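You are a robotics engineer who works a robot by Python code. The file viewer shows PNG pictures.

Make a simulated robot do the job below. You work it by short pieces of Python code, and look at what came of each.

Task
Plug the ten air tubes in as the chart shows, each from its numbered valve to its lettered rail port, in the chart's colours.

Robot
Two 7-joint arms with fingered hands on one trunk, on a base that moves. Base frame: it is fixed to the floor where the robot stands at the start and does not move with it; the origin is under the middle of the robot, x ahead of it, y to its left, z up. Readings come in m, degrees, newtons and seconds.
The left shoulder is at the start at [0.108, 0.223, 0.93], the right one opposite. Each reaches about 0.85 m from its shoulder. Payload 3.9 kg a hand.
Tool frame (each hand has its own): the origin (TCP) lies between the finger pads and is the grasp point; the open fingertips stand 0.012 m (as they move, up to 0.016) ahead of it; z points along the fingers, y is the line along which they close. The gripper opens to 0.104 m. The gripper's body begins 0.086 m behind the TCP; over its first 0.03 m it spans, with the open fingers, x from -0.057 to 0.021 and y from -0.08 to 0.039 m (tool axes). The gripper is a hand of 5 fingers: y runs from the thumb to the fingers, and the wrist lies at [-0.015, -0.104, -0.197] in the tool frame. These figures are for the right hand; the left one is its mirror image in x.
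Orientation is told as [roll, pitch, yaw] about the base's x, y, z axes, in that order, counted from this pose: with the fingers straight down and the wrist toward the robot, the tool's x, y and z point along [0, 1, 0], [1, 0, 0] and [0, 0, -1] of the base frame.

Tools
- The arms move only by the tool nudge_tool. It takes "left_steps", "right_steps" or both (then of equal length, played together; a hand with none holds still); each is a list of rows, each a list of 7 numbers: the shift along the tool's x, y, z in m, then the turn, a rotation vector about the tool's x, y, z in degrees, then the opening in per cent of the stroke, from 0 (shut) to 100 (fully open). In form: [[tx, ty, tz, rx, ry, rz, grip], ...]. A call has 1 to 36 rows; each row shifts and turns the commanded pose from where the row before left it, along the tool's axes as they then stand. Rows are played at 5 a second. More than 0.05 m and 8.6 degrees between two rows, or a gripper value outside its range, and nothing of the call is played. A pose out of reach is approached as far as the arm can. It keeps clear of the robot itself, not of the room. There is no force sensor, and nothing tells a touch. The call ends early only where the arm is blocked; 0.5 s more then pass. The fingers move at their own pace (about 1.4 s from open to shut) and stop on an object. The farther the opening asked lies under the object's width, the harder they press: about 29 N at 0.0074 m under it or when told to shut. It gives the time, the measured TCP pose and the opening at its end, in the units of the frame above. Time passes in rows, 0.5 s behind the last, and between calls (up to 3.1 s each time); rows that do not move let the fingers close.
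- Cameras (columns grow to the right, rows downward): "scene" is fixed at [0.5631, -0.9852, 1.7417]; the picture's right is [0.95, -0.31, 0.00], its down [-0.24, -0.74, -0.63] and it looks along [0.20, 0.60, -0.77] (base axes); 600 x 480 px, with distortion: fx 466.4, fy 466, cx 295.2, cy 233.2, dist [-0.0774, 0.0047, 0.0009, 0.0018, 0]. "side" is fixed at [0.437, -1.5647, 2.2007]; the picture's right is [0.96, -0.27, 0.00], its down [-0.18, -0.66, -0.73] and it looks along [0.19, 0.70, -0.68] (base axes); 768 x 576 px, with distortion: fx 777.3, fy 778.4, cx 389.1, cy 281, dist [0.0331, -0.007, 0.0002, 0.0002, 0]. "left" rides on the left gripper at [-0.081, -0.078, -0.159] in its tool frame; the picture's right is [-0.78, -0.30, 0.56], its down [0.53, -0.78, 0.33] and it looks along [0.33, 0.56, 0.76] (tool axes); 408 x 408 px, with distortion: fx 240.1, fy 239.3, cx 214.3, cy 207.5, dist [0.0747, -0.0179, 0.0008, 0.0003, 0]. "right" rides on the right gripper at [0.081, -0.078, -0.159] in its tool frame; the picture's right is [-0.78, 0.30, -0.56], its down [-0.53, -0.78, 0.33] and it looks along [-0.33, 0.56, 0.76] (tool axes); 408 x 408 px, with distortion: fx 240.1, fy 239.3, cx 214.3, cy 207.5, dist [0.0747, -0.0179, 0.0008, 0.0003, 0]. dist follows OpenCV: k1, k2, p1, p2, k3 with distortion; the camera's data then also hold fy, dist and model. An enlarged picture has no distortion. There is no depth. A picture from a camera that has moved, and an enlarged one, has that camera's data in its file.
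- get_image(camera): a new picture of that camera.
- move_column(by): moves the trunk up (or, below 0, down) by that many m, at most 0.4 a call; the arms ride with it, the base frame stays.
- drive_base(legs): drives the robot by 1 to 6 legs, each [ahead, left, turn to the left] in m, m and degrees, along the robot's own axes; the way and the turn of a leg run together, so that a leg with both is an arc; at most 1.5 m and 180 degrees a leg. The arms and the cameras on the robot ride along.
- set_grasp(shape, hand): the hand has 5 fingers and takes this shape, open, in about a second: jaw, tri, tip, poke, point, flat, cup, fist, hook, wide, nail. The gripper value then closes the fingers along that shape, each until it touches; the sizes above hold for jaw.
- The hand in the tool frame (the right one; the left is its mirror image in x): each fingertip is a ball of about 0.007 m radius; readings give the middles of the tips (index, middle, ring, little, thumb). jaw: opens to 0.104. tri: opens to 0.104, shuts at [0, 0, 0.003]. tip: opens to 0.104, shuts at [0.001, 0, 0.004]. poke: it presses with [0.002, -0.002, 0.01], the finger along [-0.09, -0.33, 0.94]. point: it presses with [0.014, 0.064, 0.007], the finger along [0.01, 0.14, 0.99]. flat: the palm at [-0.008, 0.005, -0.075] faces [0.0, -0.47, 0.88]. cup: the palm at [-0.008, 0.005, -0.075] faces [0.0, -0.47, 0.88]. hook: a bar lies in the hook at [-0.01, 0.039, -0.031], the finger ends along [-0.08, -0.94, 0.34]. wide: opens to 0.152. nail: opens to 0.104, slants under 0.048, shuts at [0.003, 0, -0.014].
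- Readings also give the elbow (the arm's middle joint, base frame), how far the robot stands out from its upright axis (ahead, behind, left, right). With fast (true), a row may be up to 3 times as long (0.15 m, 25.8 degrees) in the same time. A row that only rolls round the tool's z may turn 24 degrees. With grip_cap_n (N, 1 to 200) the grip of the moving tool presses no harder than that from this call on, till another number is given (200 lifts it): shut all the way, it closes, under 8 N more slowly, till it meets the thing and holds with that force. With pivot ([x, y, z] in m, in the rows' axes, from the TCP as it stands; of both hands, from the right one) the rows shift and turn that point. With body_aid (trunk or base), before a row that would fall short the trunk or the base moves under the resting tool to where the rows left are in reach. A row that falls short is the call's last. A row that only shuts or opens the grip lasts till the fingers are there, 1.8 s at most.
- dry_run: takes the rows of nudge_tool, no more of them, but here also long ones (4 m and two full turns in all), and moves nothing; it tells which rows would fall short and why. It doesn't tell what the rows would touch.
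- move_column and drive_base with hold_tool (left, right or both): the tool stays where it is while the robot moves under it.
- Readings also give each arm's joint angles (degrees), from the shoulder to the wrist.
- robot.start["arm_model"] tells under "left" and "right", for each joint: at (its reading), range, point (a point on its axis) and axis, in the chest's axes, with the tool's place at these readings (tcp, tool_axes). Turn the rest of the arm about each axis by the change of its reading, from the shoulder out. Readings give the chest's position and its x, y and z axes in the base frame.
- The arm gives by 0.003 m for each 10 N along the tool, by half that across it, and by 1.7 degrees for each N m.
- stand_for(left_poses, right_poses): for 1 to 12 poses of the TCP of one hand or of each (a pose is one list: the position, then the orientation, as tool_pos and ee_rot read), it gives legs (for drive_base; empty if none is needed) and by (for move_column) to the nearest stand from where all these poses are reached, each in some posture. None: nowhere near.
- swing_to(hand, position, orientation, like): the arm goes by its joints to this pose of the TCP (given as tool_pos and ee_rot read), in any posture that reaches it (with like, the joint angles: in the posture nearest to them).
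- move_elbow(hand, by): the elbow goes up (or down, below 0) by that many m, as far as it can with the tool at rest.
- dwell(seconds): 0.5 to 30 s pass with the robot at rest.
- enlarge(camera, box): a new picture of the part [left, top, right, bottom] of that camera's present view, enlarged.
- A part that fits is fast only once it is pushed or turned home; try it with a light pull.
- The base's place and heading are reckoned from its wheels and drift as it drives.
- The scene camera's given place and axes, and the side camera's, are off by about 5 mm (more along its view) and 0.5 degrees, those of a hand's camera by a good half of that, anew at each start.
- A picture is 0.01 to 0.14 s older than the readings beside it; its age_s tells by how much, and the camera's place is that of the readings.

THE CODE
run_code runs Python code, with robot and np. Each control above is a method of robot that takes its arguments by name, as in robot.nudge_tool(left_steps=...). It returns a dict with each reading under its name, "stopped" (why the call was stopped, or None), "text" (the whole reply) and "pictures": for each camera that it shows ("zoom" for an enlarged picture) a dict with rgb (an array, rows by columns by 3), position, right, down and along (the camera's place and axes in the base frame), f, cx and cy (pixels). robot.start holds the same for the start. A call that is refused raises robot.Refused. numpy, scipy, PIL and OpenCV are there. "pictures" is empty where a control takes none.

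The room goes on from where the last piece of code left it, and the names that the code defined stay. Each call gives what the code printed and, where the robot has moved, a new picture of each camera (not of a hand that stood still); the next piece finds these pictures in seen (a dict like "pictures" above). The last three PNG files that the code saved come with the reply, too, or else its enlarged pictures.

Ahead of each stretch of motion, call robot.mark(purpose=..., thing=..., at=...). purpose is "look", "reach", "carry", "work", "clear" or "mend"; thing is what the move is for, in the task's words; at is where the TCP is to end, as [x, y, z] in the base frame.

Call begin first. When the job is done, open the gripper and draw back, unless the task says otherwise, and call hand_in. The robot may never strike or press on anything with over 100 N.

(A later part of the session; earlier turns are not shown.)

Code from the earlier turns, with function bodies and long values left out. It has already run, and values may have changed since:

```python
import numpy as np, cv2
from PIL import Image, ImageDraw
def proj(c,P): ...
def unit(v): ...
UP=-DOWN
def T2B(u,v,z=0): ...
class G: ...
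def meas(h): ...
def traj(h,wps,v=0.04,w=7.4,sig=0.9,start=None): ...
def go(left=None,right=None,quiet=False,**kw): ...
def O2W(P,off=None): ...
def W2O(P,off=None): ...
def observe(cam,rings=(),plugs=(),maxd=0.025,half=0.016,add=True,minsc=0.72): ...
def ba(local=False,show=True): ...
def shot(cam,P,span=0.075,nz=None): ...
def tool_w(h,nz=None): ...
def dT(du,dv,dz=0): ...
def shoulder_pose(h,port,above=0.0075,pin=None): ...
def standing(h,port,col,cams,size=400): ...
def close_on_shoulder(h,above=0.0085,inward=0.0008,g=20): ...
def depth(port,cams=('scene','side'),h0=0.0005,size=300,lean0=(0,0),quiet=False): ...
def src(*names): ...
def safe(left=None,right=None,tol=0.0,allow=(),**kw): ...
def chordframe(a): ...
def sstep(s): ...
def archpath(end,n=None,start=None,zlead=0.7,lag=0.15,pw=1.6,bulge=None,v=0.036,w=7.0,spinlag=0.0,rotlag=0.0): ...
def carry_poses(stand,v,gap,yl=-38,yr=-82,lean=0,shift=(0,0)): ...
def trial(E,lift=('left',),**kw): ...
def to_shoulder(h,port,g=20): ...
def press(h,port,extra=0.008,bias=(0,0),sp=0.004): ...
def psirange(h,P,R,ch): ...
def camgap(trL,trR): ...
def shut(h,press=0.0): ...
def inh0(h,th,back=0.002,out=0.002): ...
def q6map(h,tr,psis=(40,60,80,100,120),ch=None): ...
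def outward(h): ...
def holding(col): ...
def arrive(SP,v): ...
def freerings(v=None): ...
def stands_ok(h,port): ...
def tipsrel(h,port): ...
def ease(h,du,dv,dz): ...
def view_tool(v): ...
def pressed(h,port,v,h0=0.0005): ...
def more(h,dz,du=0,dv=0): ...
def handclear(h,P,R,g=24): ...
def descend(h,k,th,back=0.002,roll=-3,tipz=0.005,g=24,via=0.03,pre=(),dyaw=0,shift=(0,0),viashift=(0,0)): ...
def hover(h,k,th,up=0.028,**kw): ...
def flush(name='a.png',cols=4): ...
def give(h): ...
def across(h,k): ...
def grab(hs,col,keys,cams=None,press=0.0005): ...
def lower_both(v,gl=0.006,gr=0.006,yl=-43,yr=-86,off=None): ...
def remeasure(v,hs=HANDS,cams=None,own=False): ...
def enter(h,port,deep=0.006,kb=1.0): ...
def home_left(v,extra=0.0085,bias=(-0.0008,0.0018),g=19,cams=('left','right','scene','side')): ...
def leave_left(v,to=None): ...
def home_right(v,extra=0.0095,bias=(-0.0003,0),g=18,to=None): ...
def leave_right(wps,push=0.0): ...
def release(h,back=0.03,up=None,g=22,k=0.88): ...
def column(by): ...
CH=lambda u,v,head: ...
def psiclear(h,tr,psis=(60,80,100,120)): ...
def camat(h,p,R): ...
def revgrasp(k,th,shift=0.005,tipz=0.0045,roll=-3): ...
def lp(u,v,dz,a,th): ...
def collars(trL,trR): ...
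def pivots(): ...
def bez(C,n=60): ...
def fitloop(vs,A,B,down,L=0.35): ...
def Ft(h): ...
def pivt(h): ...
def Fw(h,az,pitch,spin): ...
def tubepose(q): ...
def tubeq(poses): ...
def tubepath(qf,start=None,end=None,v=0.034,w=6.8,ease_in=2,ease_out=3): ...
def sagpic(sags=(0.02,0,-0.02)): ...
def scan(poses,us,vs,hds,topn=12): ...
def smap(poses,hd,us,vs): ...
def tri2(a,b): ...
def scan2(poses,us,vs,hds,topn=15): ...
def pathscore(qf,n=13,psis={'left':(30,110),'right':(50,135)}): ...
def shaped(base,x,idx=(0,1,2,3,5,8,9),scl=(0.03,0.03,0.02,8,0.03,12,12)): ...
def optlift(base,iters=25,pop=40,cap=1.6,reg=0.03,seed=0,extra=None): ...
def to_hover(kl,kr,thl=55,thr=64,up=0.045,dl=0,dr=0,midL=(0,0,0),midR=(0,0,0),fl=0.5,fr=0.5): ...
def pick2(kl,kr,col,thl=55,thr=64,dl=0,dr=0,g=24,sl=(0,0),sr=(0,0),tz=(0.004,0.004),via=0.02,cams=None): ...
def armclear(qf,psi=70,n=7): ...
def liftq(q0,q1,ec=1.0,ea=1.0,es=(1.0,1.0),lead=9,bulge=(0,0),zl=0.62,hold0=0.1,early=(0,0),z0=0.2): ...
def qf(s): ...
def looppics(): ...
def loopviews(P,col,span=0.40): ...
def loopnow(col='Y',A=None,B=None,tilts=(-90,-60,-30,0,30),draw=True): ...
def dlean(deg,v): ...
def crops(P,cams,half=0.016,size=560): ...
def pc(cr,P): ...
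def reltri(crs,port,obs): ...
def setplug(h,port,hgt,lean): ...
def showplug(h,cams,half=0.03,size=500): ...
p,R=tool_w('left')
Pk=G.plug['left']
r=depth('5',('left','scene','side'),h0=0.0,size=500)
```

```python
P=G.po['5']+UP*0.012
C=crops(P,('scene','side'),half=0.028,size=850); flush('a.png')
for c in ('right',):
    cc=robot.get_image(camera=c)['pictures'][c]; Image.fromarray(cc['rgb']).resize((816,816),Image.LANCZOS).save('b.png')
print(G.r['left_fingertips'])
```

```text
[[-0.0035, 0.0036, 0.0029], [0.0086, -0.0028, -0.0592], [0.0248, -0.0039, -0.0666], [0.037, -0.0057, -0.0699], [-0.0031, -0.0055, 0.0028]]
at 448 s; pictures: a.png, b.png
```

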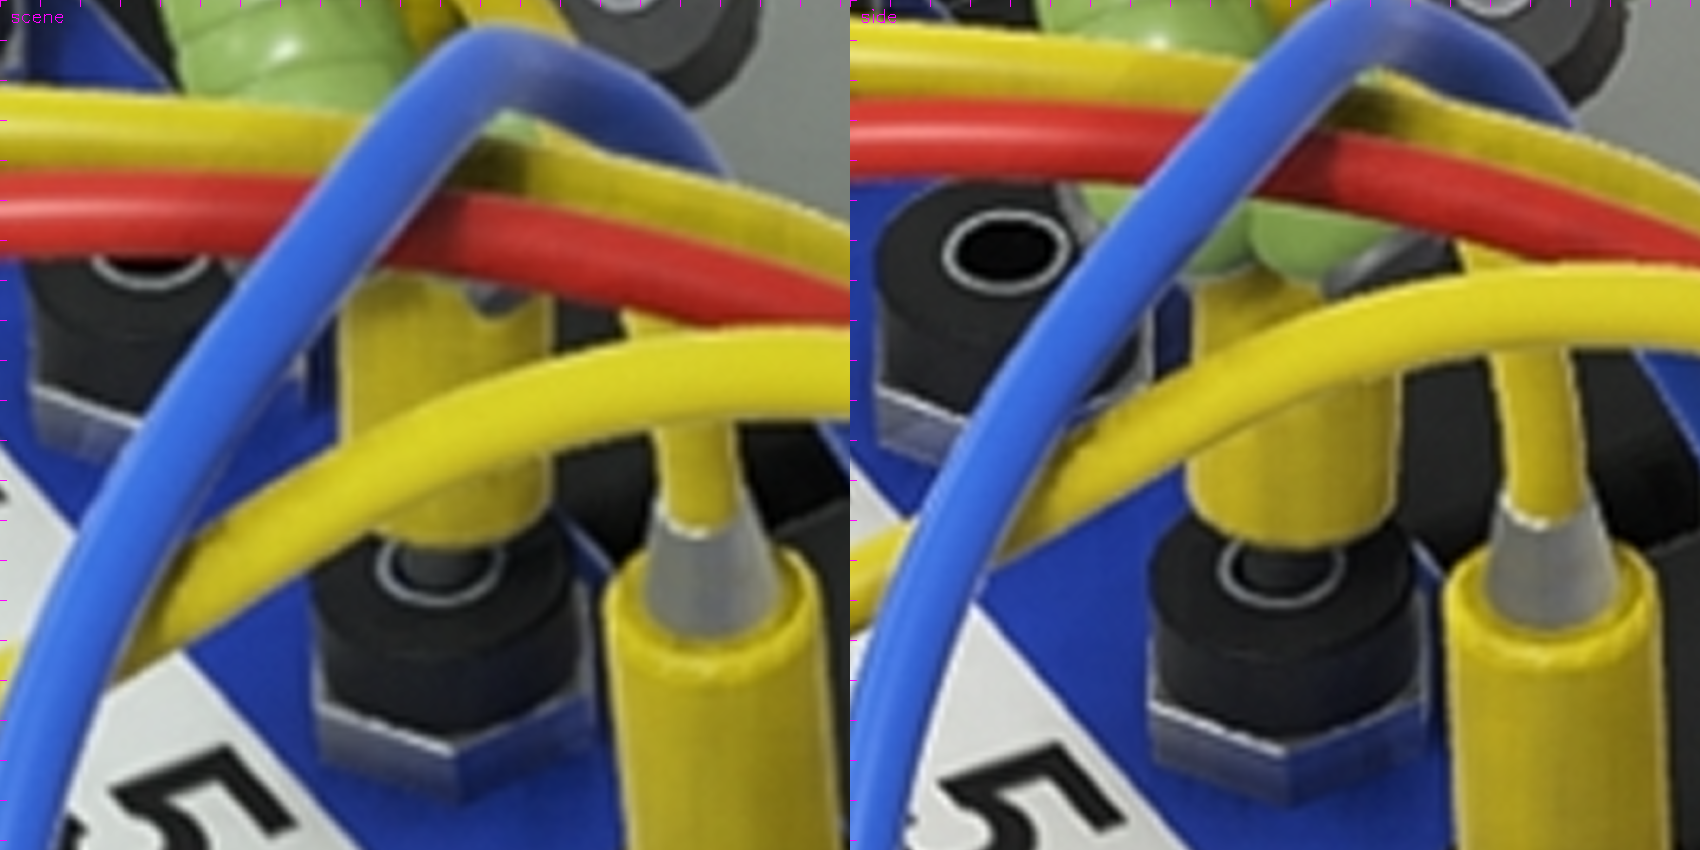

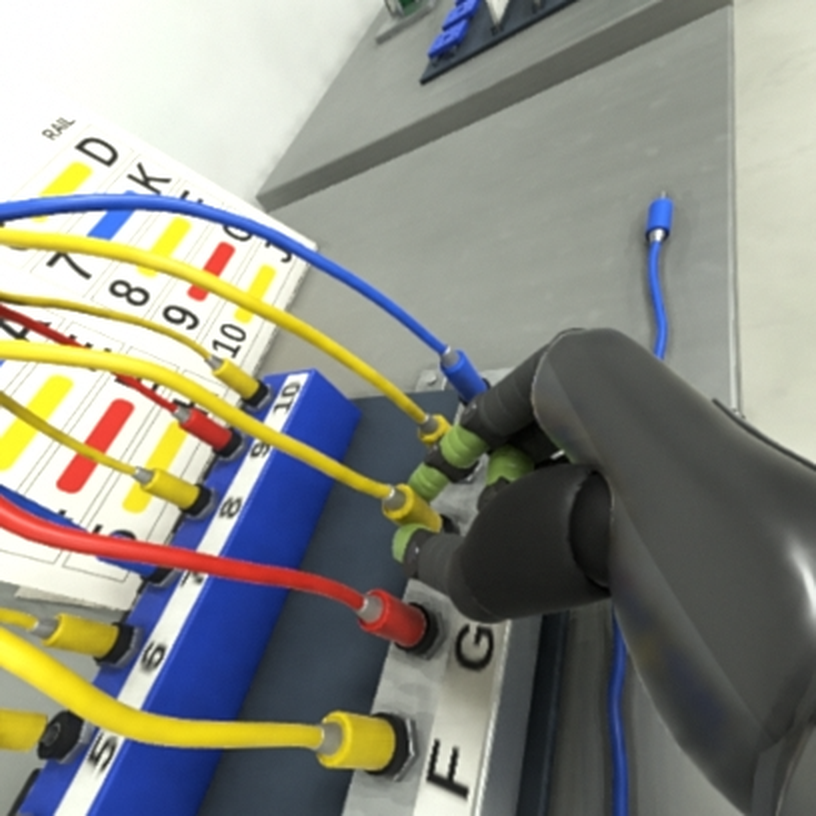

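```python
z=robot.enlarge(camera='right',box=[0,300,90,390])['pictures']['zoom']
im=z['rgb'].copy(); print(im.shape)
Image.fromarray(im).resize((900,900),Image.LANCZOS).save('a.png')
print([k for k in dir(G) if not k.startswith('_')])
print(G.Ls,G.Lstem)
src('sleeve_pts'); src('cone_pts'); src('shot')
```

```text
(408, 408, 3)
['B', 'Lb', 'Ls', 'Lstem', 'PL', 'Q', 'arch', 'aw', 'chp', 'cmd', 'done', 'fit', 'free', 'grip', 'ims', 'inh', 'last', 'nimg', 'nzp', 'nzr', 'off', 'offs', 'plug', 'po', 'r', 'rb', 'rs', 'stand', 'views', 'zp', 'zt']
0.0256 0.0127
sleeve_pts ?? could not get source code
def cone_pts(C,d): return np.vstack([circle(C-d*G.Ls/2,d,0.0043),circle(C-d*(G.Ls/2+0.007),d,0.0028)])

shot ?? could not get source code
at 448 s; pictures: a.png
```

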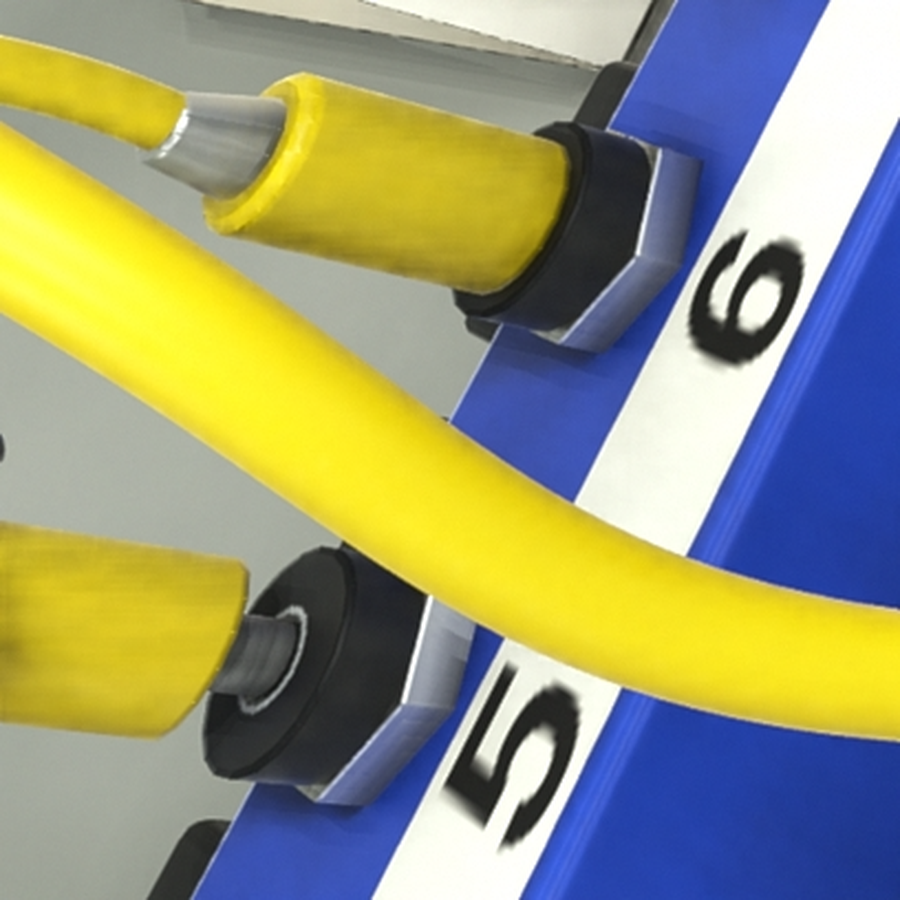

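```python
P=G.po['5']
cz=shot('right',P+UP*0.004,0.03); 
print(None if cz is None else cz.keys())
c0=shot('right',P+UP*0.0,0.03)
cr=robot.get_image(camera='right')['pictures']['right']
def rawproj(z,X):
    X=np.atleast_2d(X)-z['position']; return np.c_[z['cx']+z['f']*(X@z['right'])/(X@z['along']),z['cy']+z['f']*(X@z['down'])/(X@z['along'])]
# use odometry frame for right cam (only slopes matter)
Po=W2O(P)
def ang_right(lu,lv):
    d=unit(dT(np.tan(np.radians(lu)),np.tan(np.radians(lv)))+np.array([0,0,-1.0])); a=rawproj(z,[Po-d*0.005,Po-d*0.025]); v=a[0]-a[1]; return np.degrees(np.arctan2(v[1],v[0]))
print('right',[round(ang_right(*l),2) for l in ((0,0),(1,0),(0,1))],'measured',np.degrees(np.arctan2(42,248)),np.degrees(np.arctan2(16,160)))
print(rawproj(z,[Po])*900/408)
for cam,c,M in C:
    def ang(lu,lv):
        d=unit(T2B(np.tan(np.radians(lu)),np.tan(np.radians(lv)),-1.0)); a=proj(c,[P-d*0.005,P-d*0.025]); v=a[0]-a[1]; return np.degrees(np.arctan2(v[0],v[1]))
    print(cam,[round(ang(*l),2) for l in ((0,0),(1,0),(0,1))])
# edges from the pictures
for cam,c,M in C:
    im=cv2.warpAffine(c['rgb'],M,(850,850),flags=cv2.INTER_CUBIC).astype(float); y=(im[...,0]+im[...,1])/2-im[...,2]
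    for row in range(290,530,15):
        xs=np.where(y[row,320:600]>70)[0]+320
        print(cam,row,(xs.min(),xs.max()) if len(xs) else None,end=' | ')
    print()
```

```text
dict_keys(['position', 'right', 'down', 'along', 'f', 'cx', 'cy', 'age_s', 'rgb', 'name'])
right [np.float64(7.01), np.float64(6.77), np.float64(8.24)] measured 9.612114754365889 5.710593137499642
[[315.907  642.6997]]
scene [np.float64(6.57), np.float64(7.78), np.float64(5.98)]
side [np.float64(3.43), np.float64(4.61), np.float64(2.83)]
scene 290 (np.int64(384), np.int64(451)) | scene 305 (np.int64(356), np.int64(465)) | scene 320 (np.int64(349), np.int64(543)) | scene 335 (np.int64(347), np.int64(543)) | scene 350 (np.int64(345), np.int64(599)) | scene 365 (np.int64(344), np.int64(599)) | scene 380 (np.int64(344), np.int64(599)) | scene 395 (np.int64(345), np.int64(599)) | scene 410 (np.int64(346), np.int64(599)) | scene 425 (np.int64(347), np.int64(599)) | scene 440 (np.int64(343), np.int64(588)) | scene 455 (np.int64(328), np.int64(547)) | scene 470 (np.int64(320), np.int64(539)) | scene 485 (np.int64(320), np.int64(538)) | scene 500 (np.int64(320), np.int64(533)) | scene 515 (np.int64(320), np.int64(524)) | 
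side 290 (np.int64(358), np.int64(599)) | side 305 (np.int64(351), np.int64(599)) | side 320 (np.int64(349), np.int64(599)) | side 335 (np.int64(347), np.int64(599)) | side 350 (np.int64(346), np.int64(599)) | side 365 (np.int64(339), np.int64(566)) | side 380 (np.int64(320), np.int64(544)) | side 395 (np.int64(320), np.int64(542)) | side 410 (np.int64(320), np.int64(541)) | side 425 (np.int64(320), np.int64(541)) | side 440 (np.int64(320), np.int64(539)) | side 455 (np.int64(320), np.int64(537)) | side 470 (np.int64(342), np.int64(536)) | side 485 (np.int64(343), np.int64(535)) | side 500 (np.int64(347), np.int64(532)) | side 515 (np.int64(356), np.int64(522)) |
at 448 s; pictures: 4120_zoom.png, 4122_zoom.png
```

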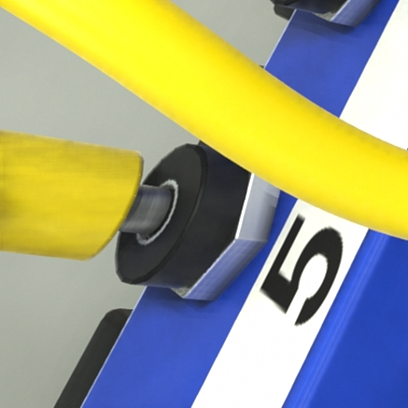

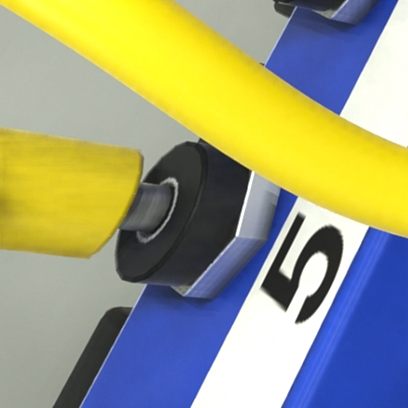

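```python
go(left=ease('left',-0.004,-0.0003,0.001))
tipsrel('left','5'); print('give %.1f'%((meas('left')[0]-G.cmd['left'][0])[2]*1000))
z=robot.enlarge(camera='right',box=[0,300,90,390])['pictures']['zoom']
C=crops(P+UP*0.012,('scene','side'),half=0.028,size=600); G.ims.append(cv2.resize(z['rgb'],(600,600),interpolation=cv2.INTER_CUBIC)); flush('a.png')
```

```text
left T [ 0.6597 -0.2769  0.9586] err mm [-0.1 -1.6  8.3] deg 0.66 open 0.0004 q [ 50  13 -34  54  83 -53  11] elb [0.48 0.13 1.05]
  tips rel port: index [-2.1 -6.  35.9] thumb [-5.9 -4.  37.3] mid [-4.  -5.  36.6] tcp [-1.8 -2.2 34.8]
give 8.3
at 450 s; pictures: scene, left, side, a.png
```

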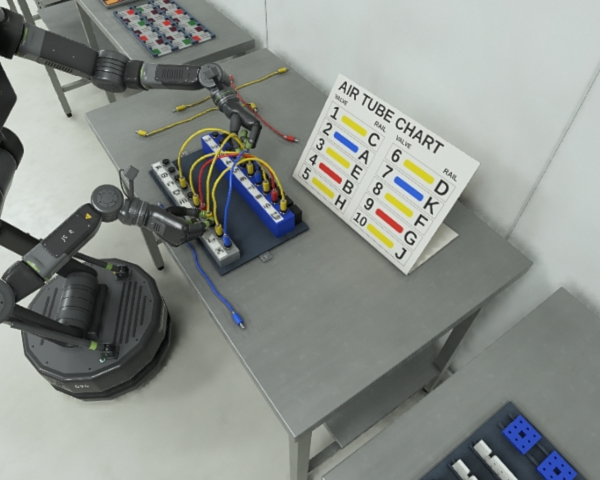

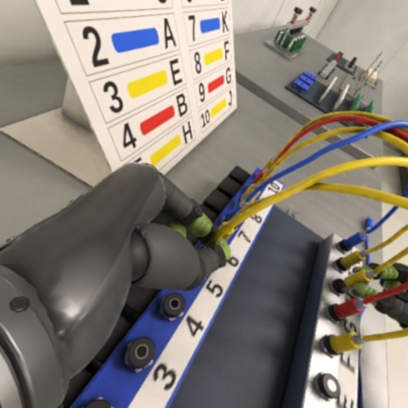

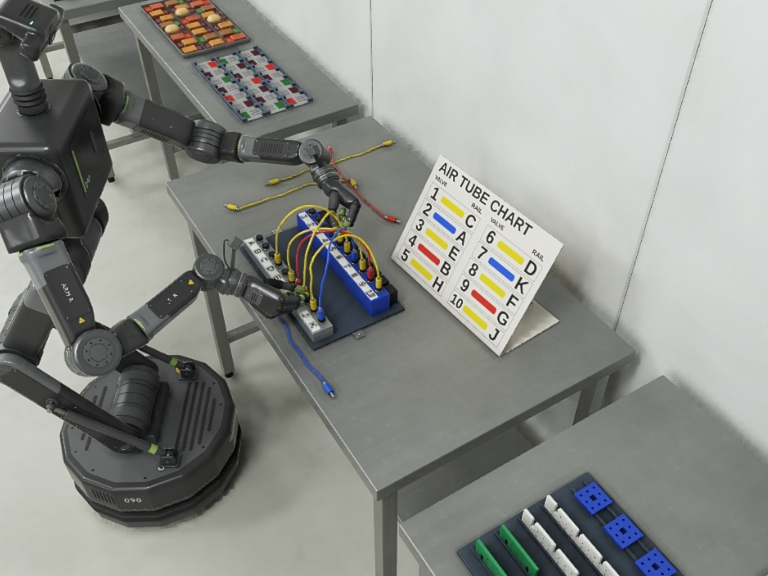

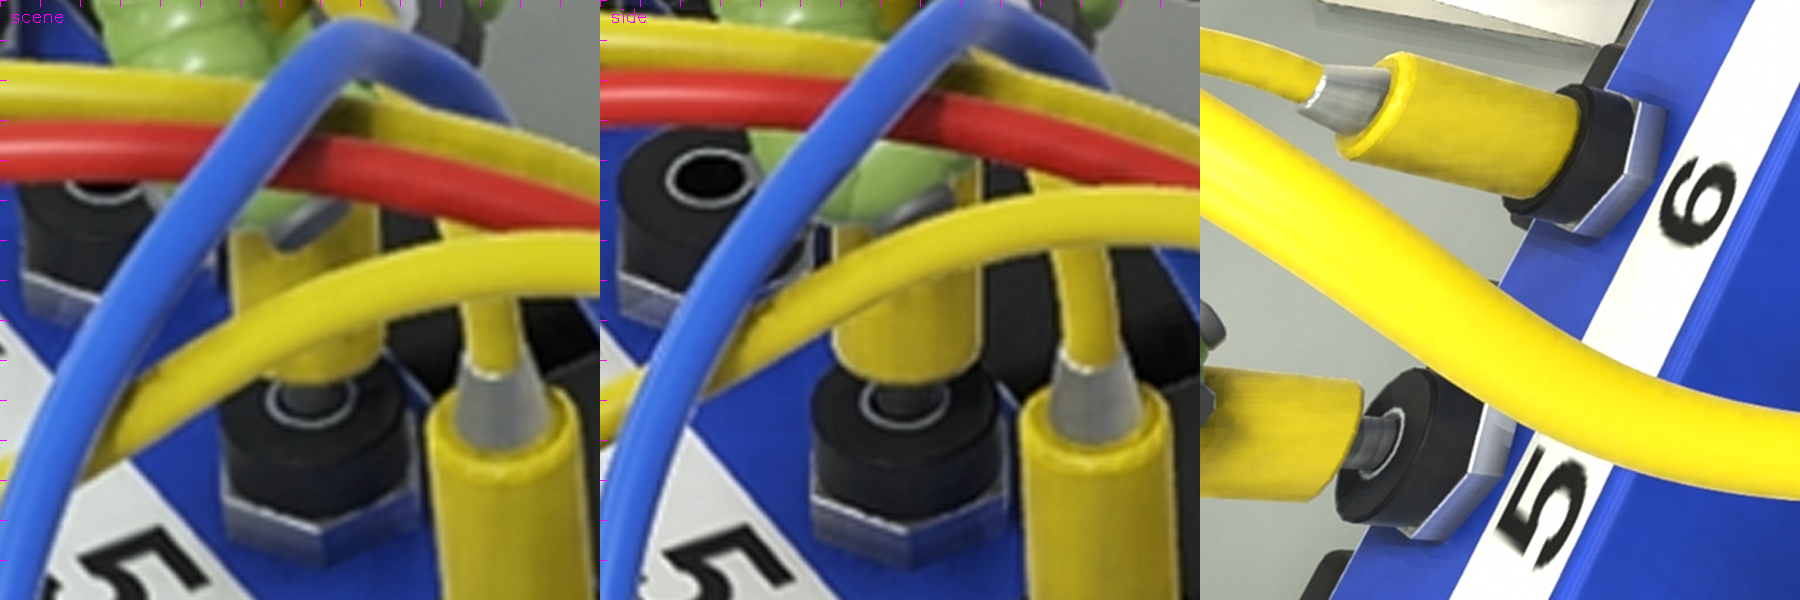

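```python
robot.mark(purpose='mend',thing='yellow air tube',at=[float(x) for x in G.po['5']+UP*0.04])
p,R=G.cmd['left']; e=meas('left')[0]-p; print(e*1000)
p1=p+np.r_[0,0,e[2]*0.95]
p2=np.array([0.7135,-0.0766,0.9640])
tr=traj('left',[(p1,R,0,0.005)],sig=0.4)+[(p1,R,19)]+traj('left',[(p2,R,19,0.005)],sig=0.5,start=(p1,R,19))
safe(tr,allow=('ports','arches'))
G.ims=[]
r=depth('5',('left','scene','side'),h0=0.0056,size=500,lean0=(-2,0)); G.plug['left']=(r[2],r[3]); Pk=G.plug['left']
standing('left','5','Y',('left','scene','side'),size=500); print(G.inh['left']); tipsrel('left','5')
flush(cols=3)
```

```text
[-0.079  -1.6493  8.3407]
check(7 rows): clear
arms: clear | left end q [ 51  13 -32  53  82 -55  10] elb [0.49 0.12 1.06]
left T [ 0.663  -0.2723  0.9641] err mm [-0.8  0.6  0.1] deg 0.26 open 0.0185 q [ 51  14 -34  55  83 -54  12] elb [0.49 0.14 1.05]
5: sleeve 6.05 mm above the collar, lean -2.2 -2.0 [199, 42, 56]
  left -> 5: tip off (u,v) -0.15 -0.94, height -6.23 mm; lean -2.3 -2.3 deg
  plug against the tips: outward -2.2, along -0.1, across 2.3 mm
   [194, 43, 52] [[0.4, 0.5], [0.3, -0.2], [0.3, -0.1]]
(array([0.0163, 0.0024, 0.0131]), array([0.7952, 0.0427, 0.6049]))
  tips rel port: index [ 11.2 -11.3  37.2] thumb [-13.   12.7  39.3] mid [-0.9  0.7 38.2] tcp [ 1.6  2.3 40.3]
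at 452 s; pictures: scene, left, side, a.png
```

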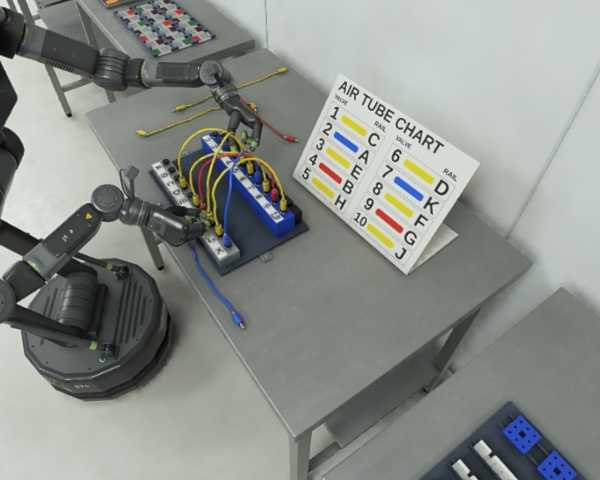

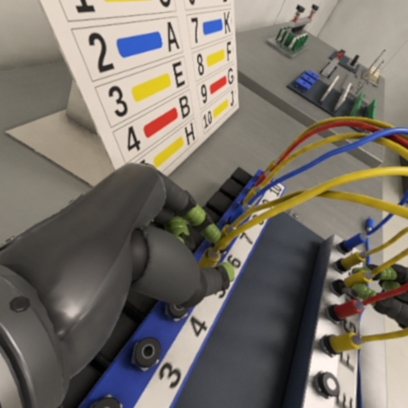

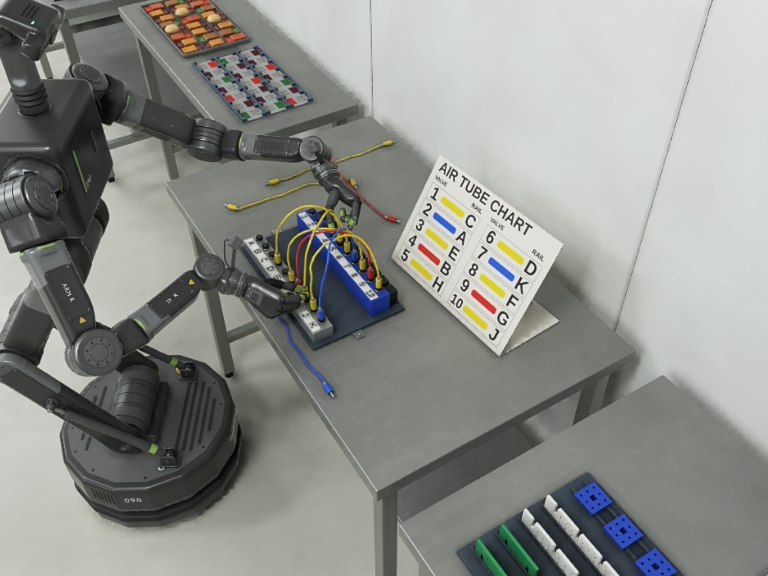

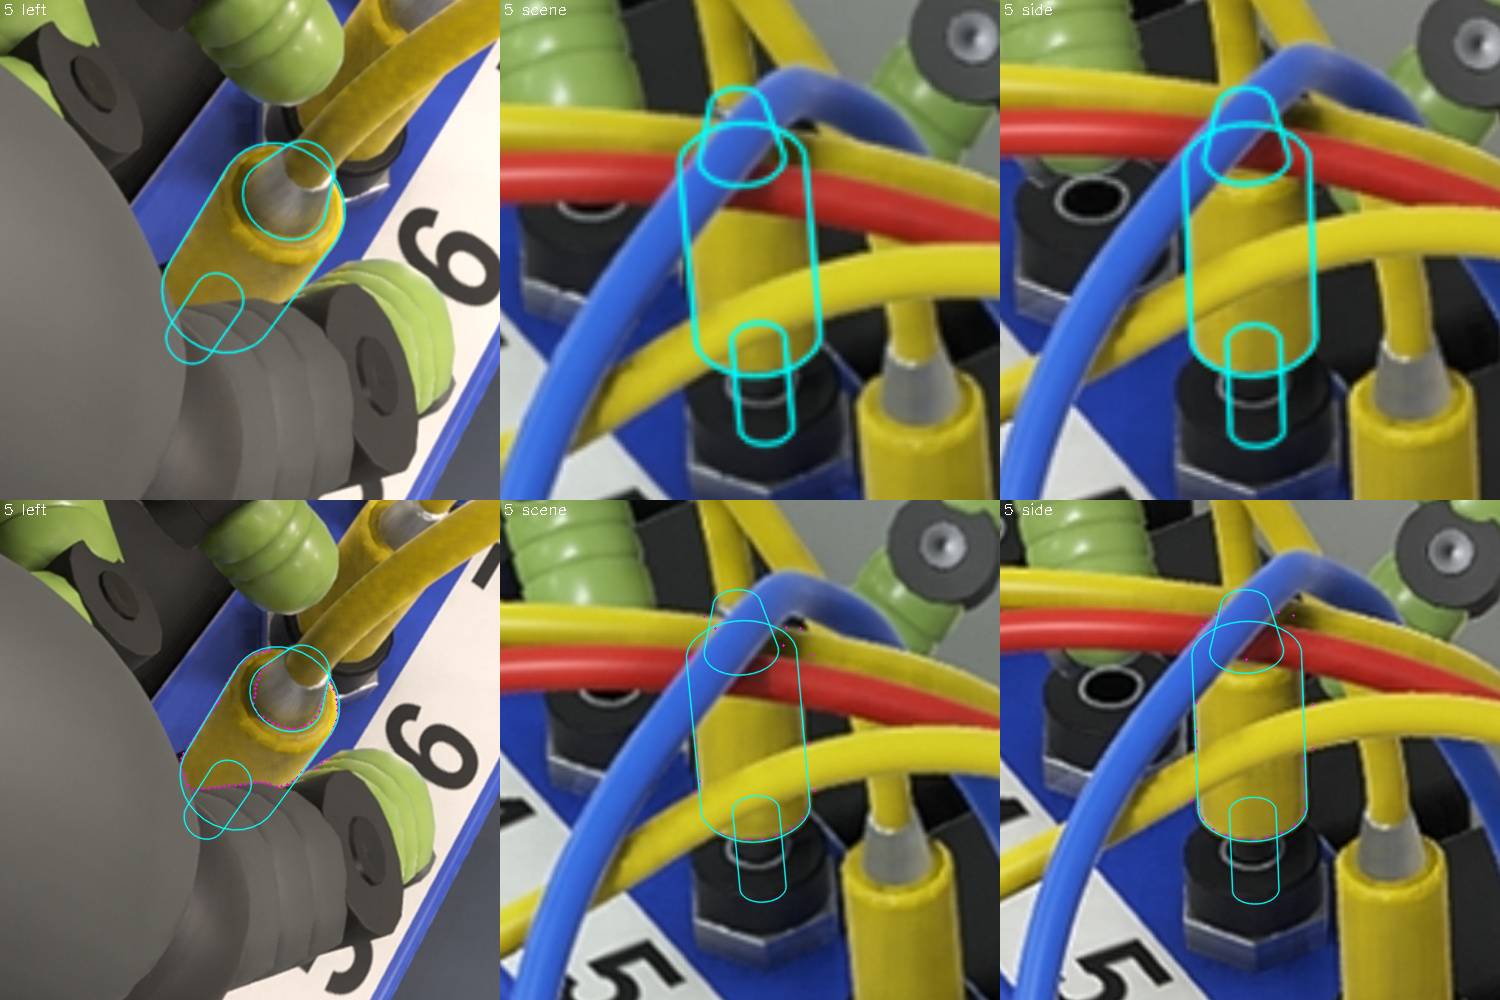

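```python
def press2(h,port,rem,sh,inward=-0.0005,extra=0.0085,sp=0.004):
    ps,R=close_on_shoulder(h,inward=inward); g=G.grip[h]; s=dT(*sh)
    return [(ps,R,g*0.5),(ps,R,0),(ps,R,0)]+traj(h,[(ps+s-UP*0.008,R,0,0.003),(ps+s-UP*(rem+extra),R,0,sp)],sig=0.5,start=(ps,R,0))
robot.mark(purpose='work',thing='yellow air tube',at=[float(x) for x in G.po['5']+UP*0.03])
safe(press2('left','5',0.0062,(-0.0003,0.002),extra=0.0095),allow=('ports','arches'),grip_cap_n=12)
tipsrel('left','5'); print('give %.1f'%((meas('left')[0]-G.cmd['left'][0])[2]*1000)); print(G.r['left_fingertips'][0],G.r['left_fingertips'][4])
z=robot.enlarge(camera='right',box=[0,300,90,390])['pictures']['zoom']
C=crops(P+UP*0.012,('scene','side'),half=0.028,size=600); G.ims.append(cv2.resize(z['rgb'],(600,600),interpolation=cv2.INTER_CUBIC)); flush('a.png')
```

```text
check(9 rows): clear
arms: clear | left end q [ 52  13 -34  50  85 -54   7] elb [0.49 0.12 1.06]
left T [ 0.6666 -0.2708  0.9596] err mm [-0.4 -0.1  9.2] deg 0.70 open 0.0001 q [ 51  13 -33  52  84 -54   9] elb [0.48 0.13 1.05]
  tips rel port: index [ 5.4 -2.7 35.2] thumb [-4.7  7.7 34.5] mid [ 0.3  2.5 34.9] tcp [ 5.2  3.7 35.8]
give 9.2
[-0.0021, 0.0045, 0.0041] [-0.0007, -0.01, 0.0041]
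at 455 s; pictures: scene, left, side, a.png
```

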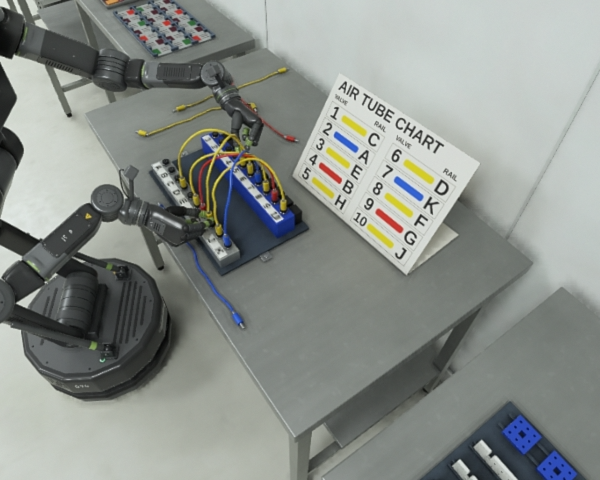

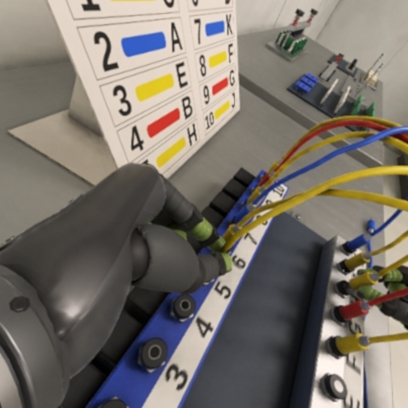

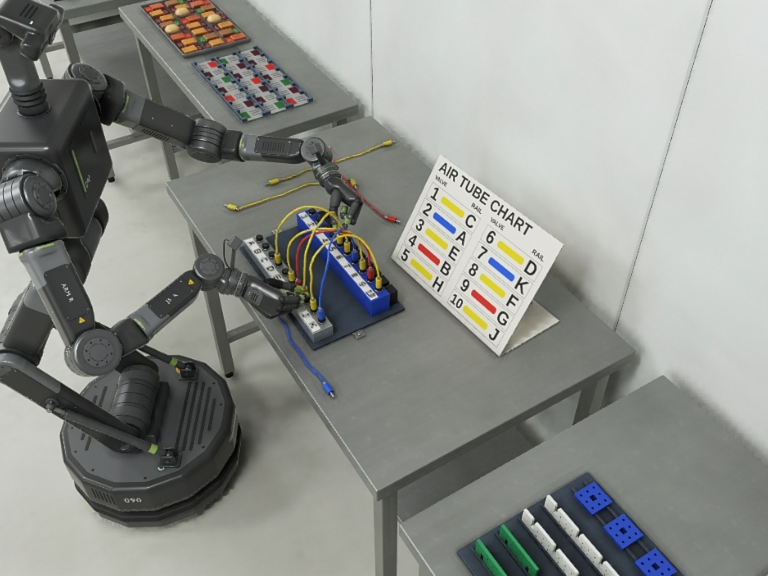

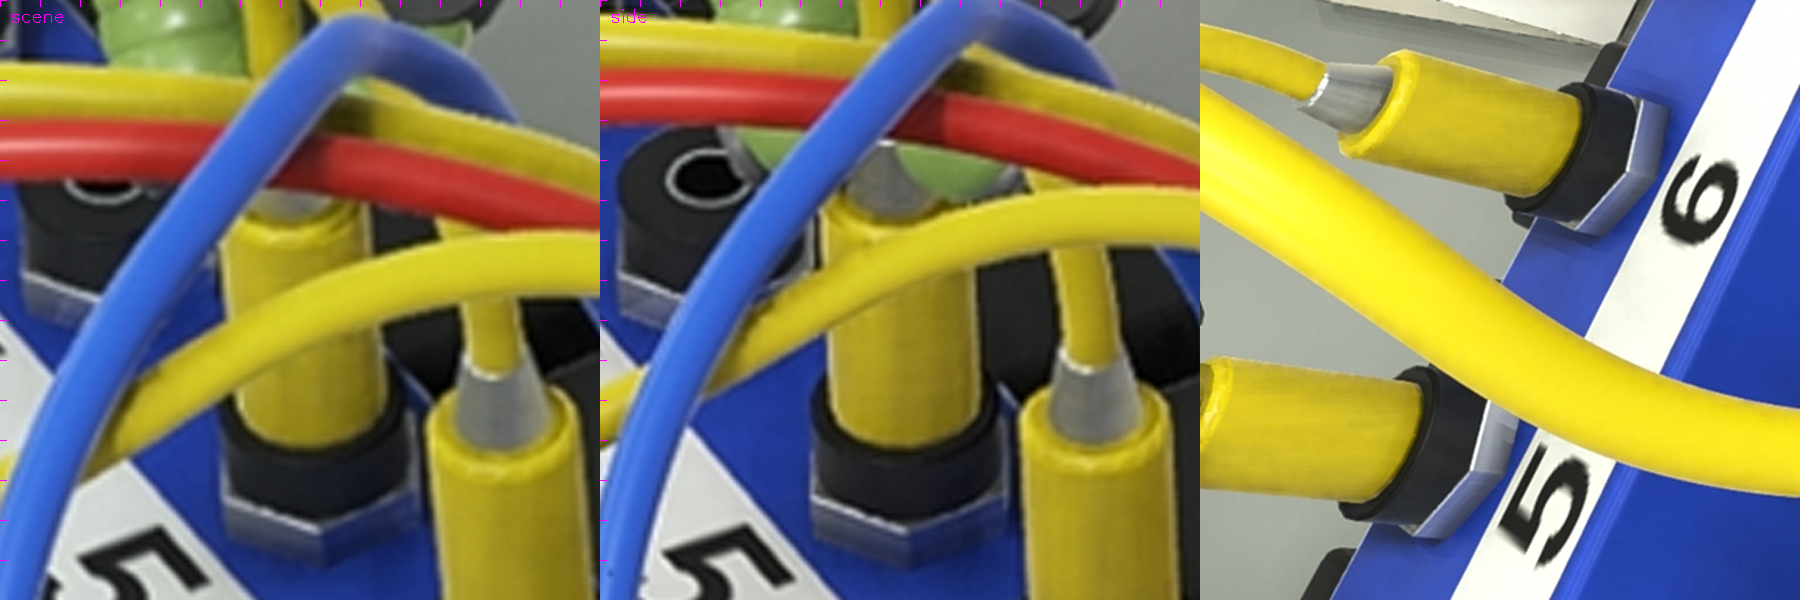

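```python
G.ims=[]; depth('5',('scene','side'),h0=-0.0005,size=300)
v='5'; port='H'; col='Y'; name='yellow air tube'
trL=leave_left(v,None); robot.mark(purpose='clear',thing=name,at=[float(x) for x in O2W(trL[-1][0])])
safe(trL,allow=('ports','arches')); G.done.add(v)
observe('left',rings=freerings(v),half=0.006); ba(local=True,show=False)
G.ims=[]
r=depth('H',('left','scene','side'),h0=0.010,size=400,lean0=(4,0.7))
flush()
```

```text
5: sleeve -1.23 mm above the collar, lean -1.8 -3.7 [59, 69]
check(12 rows): clear
arms: clear | left end q [ 67  15 -30  28  94 -85 -22] elb [0.53 0.11 1.13]
left T [ 0.683  -0.1737  1.0104] err mm [0.1 0.6 0.4] deg 0.18 open 0.0289 q [ 65  16 -30  32  94 -85 -20] elb [0.53 0.13 1.13]
left 1(-0.8,-0.3) A(-1.5,-0.7) 2(-0.7,-0.3) 4(-0.7,-0.3) E(-1.1,-0.9)
H: sleeve 10.33 mm above the collar, lean 0.5 -0.6 [113, 61, 65]
at 458 s; pictures: scene, left, side, a.png
```

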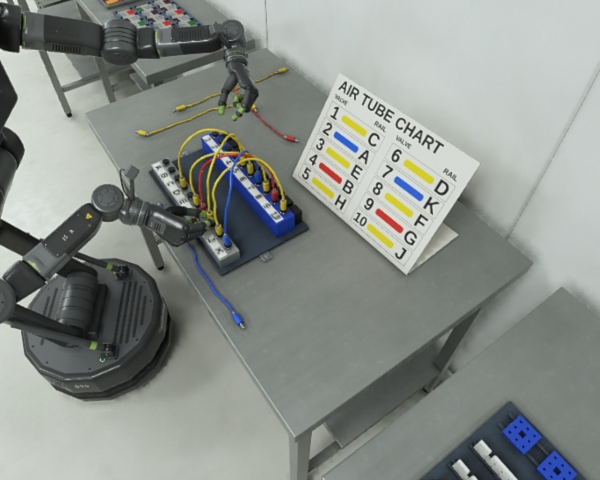

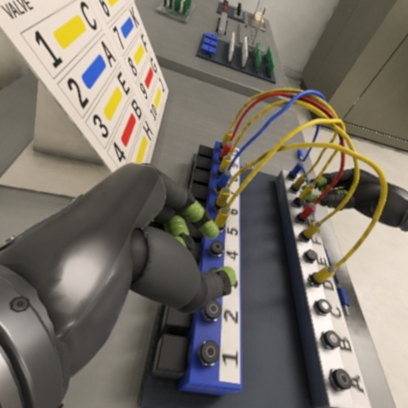

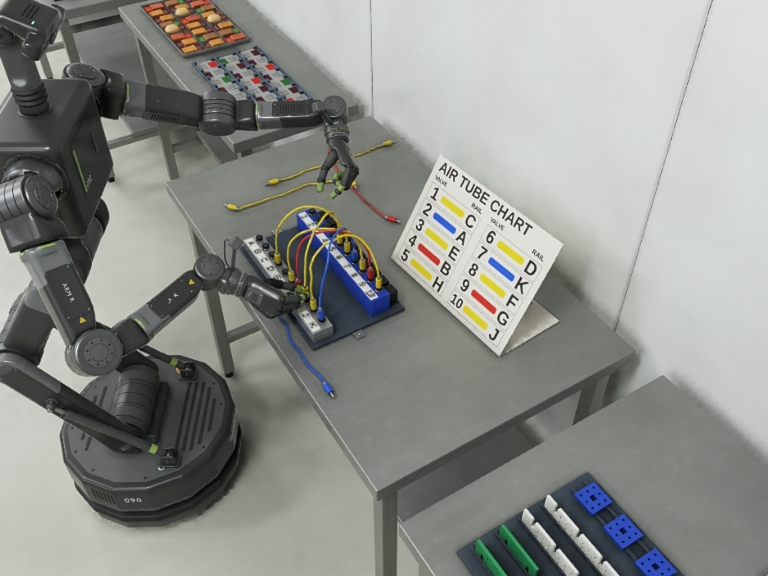

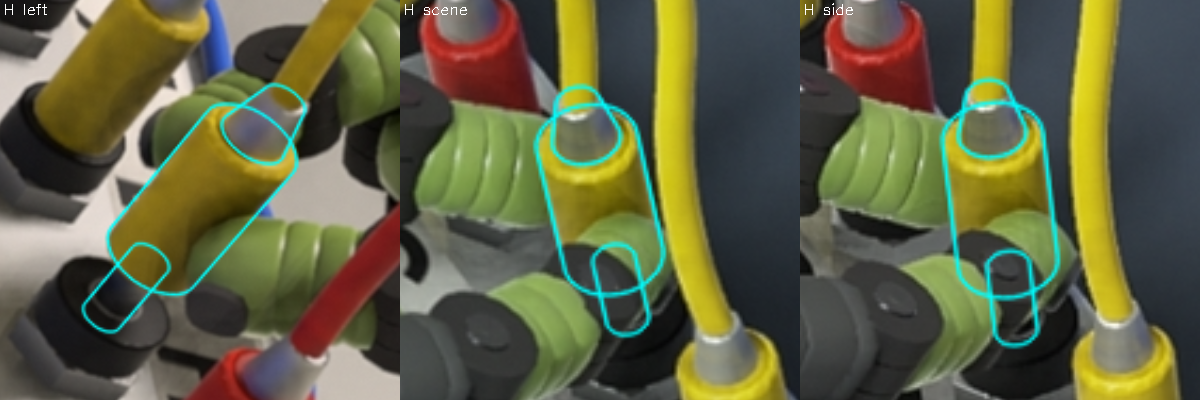

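```python
print('give',(meas('right')[0]-G.cmd['right'][0])*1000)
G.plug['right']=(r[2],r[3]); Pk=G.plug['right']; G.ims=[]
standing('right','H','Y',('right','left','scene','side'),size=450); print(G.inh['right']); tipsrel('right','H'); flush()
```

```text
give [0.2676 0.6332 0.4081]
  right -> H: tip off (u,v) 0.39 1.01, height -3.12 mm; lean 0.2 -0.5 deg
  plug against the tips: outward 3.7, along -17.8, across -2.8 mm
   [165, 111, 67, 63] [[0.2, -0.2], [0.1, 0.1], [-0.0, -0.2], [0.0, -0.2]]
(array([ 0.001 , -0.0023,  0.0072]), array([-0.896 ,  0.108 ,  0.4308]))
  tips rel port: index [ -1.5 -11.1  23.6] thumb [-4.9 12.3 23.1] mid [-3.2  0.6 23.3] tcp [-6.4 -1.2 24.3]
at 458 s; pictures: a.png
```

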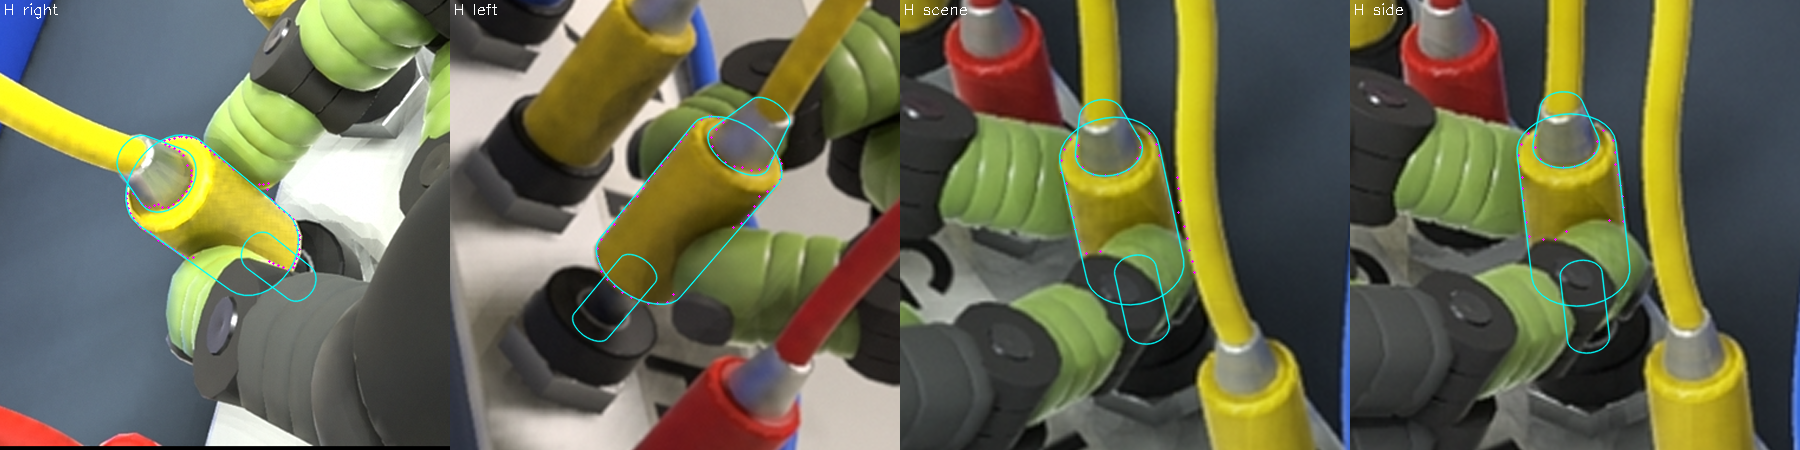

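```python
def to_shoulder2(h,port,g=18,down=0.0025):
    p,R=G.cmd[h]; ps=shoulder_pose(h,port,pin=np.array([0,-0.001,0.0015]))-UP*down
    p0=p-UP*down
    return [(p-UP*down*0.5,R,0),(p0,R,0),(p0,R,0),(p0,R,g)]+traj(h,[(ps,R,g,0.006)],sig=0.5,start=(p0,R,g))
robot.mark(purpose='work',thing=name,at=[float(x) for x in G.po['H']+UP*0.035])
safe(right=to_shoulder2('right','H'),allow=('ports','arches'))
G.ims=[]
r=depth('H',('left','scene','side'),h0=0.008,size=450); G.plug['right']=(r[2],r[3]); Pk=G.plug['right']; G.ims=[]
standing('right','H','Y',('right','left','scene','side'),size=450); print(G.inh['right']); tipsrel('right','H'); flush()
```

```text
check(9 rows): right ports itip 7.7mm@3; right ports idip 6.2mm@4; right arches idip 8.4mm@8
arms: clear | right end q [ 26  36 -50 110 -18 -65 149] elb [ 0.03 -0.41  1.  ]
right T [ 0.5084 -0.3922  0.9408] err mm [ 1.6 -0.2 -1.2] deg 0.27 open 0.0176 q [ 25  36 -50 110 -18 -65 148] elb [ 0.04 -0.4   1.  ]
H: sleeve 10.45 mm above the collar, lean -2.7 1.4 [98, 60, 50]
  right -> H: tip off (u,v) 2.05 0.00, height -2.81 mm; lean -1.1 0.0 deg
  plug against the tips: outward -0.7, along -3.1, across 0.2 mm
   [200, 97, 43, 55] [[-0.2, -0.4], [-0.1, 0.1], [0.5, -0.5], [-0.8, 0.4]]
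(array([-0.014 ,  0.0008,  0.0094]), array([-0.907 ,  0.0963,  0.4101]))
  tips rel port: index [  5.2 -15.3  37. ] thumb [ 1.6 16.8 39.3] mid [ 3.4  0.8 38.1] tcp [-0.  -0.6 39.1]
at 461 s; pictures: scene, right, side, a.png
```

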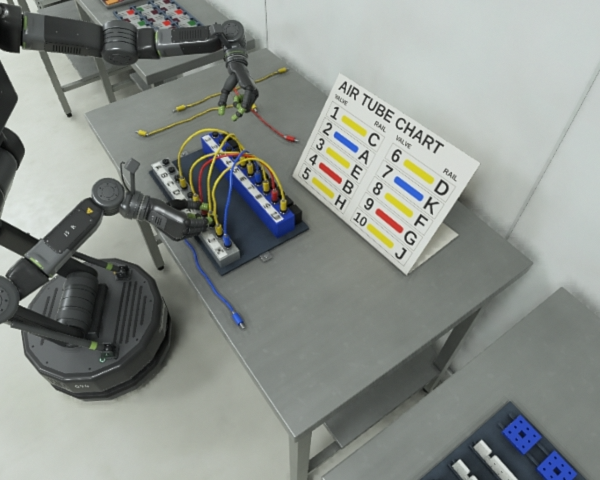

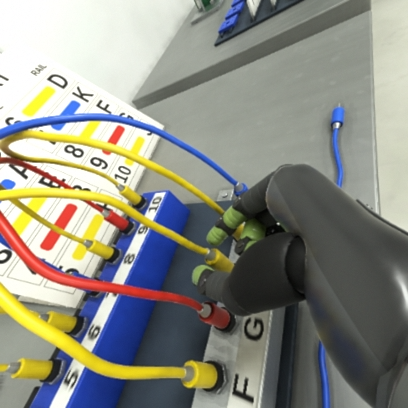

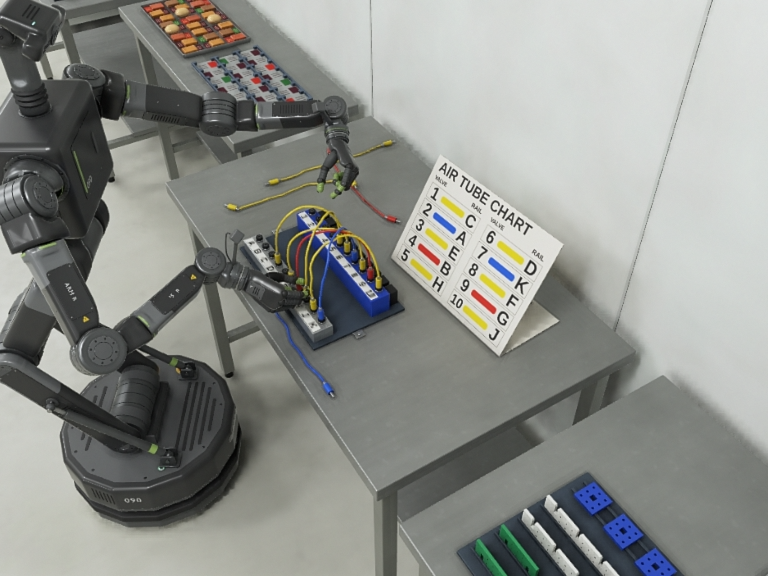

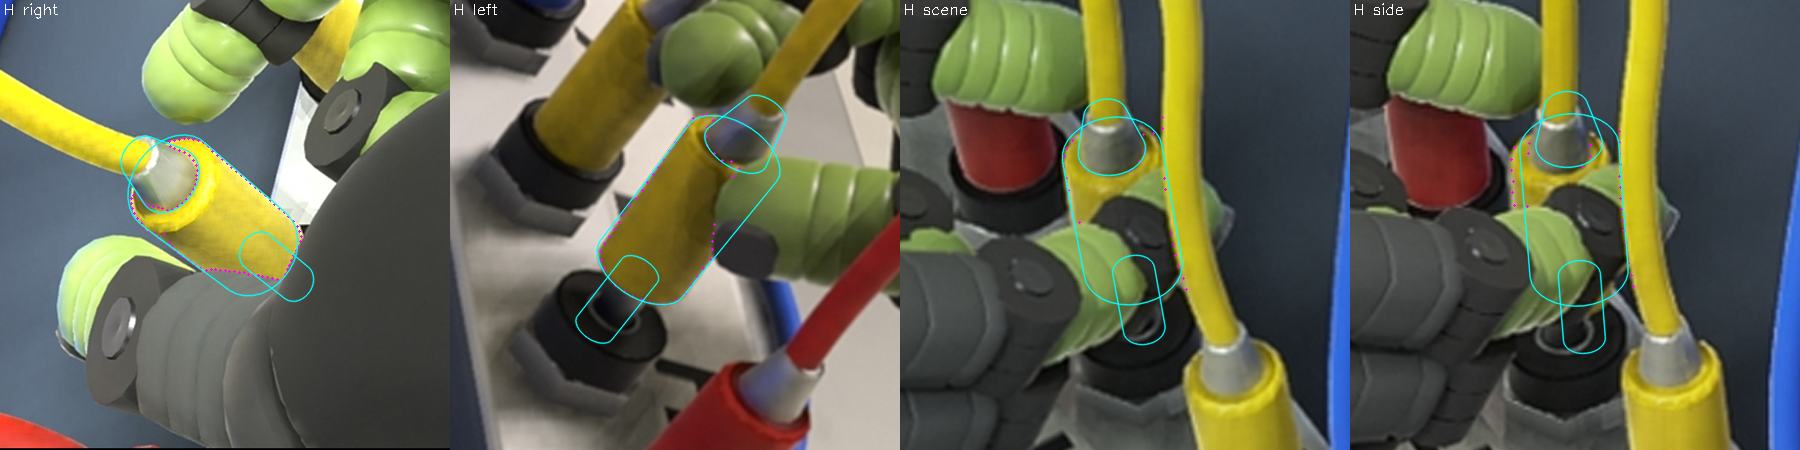

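```python
C=crops(G.po['H']+UP*0.004,('left','side','scene'),half=0.016,size=600); flush()
```

```text
at 461 s; pictures: a.png
```

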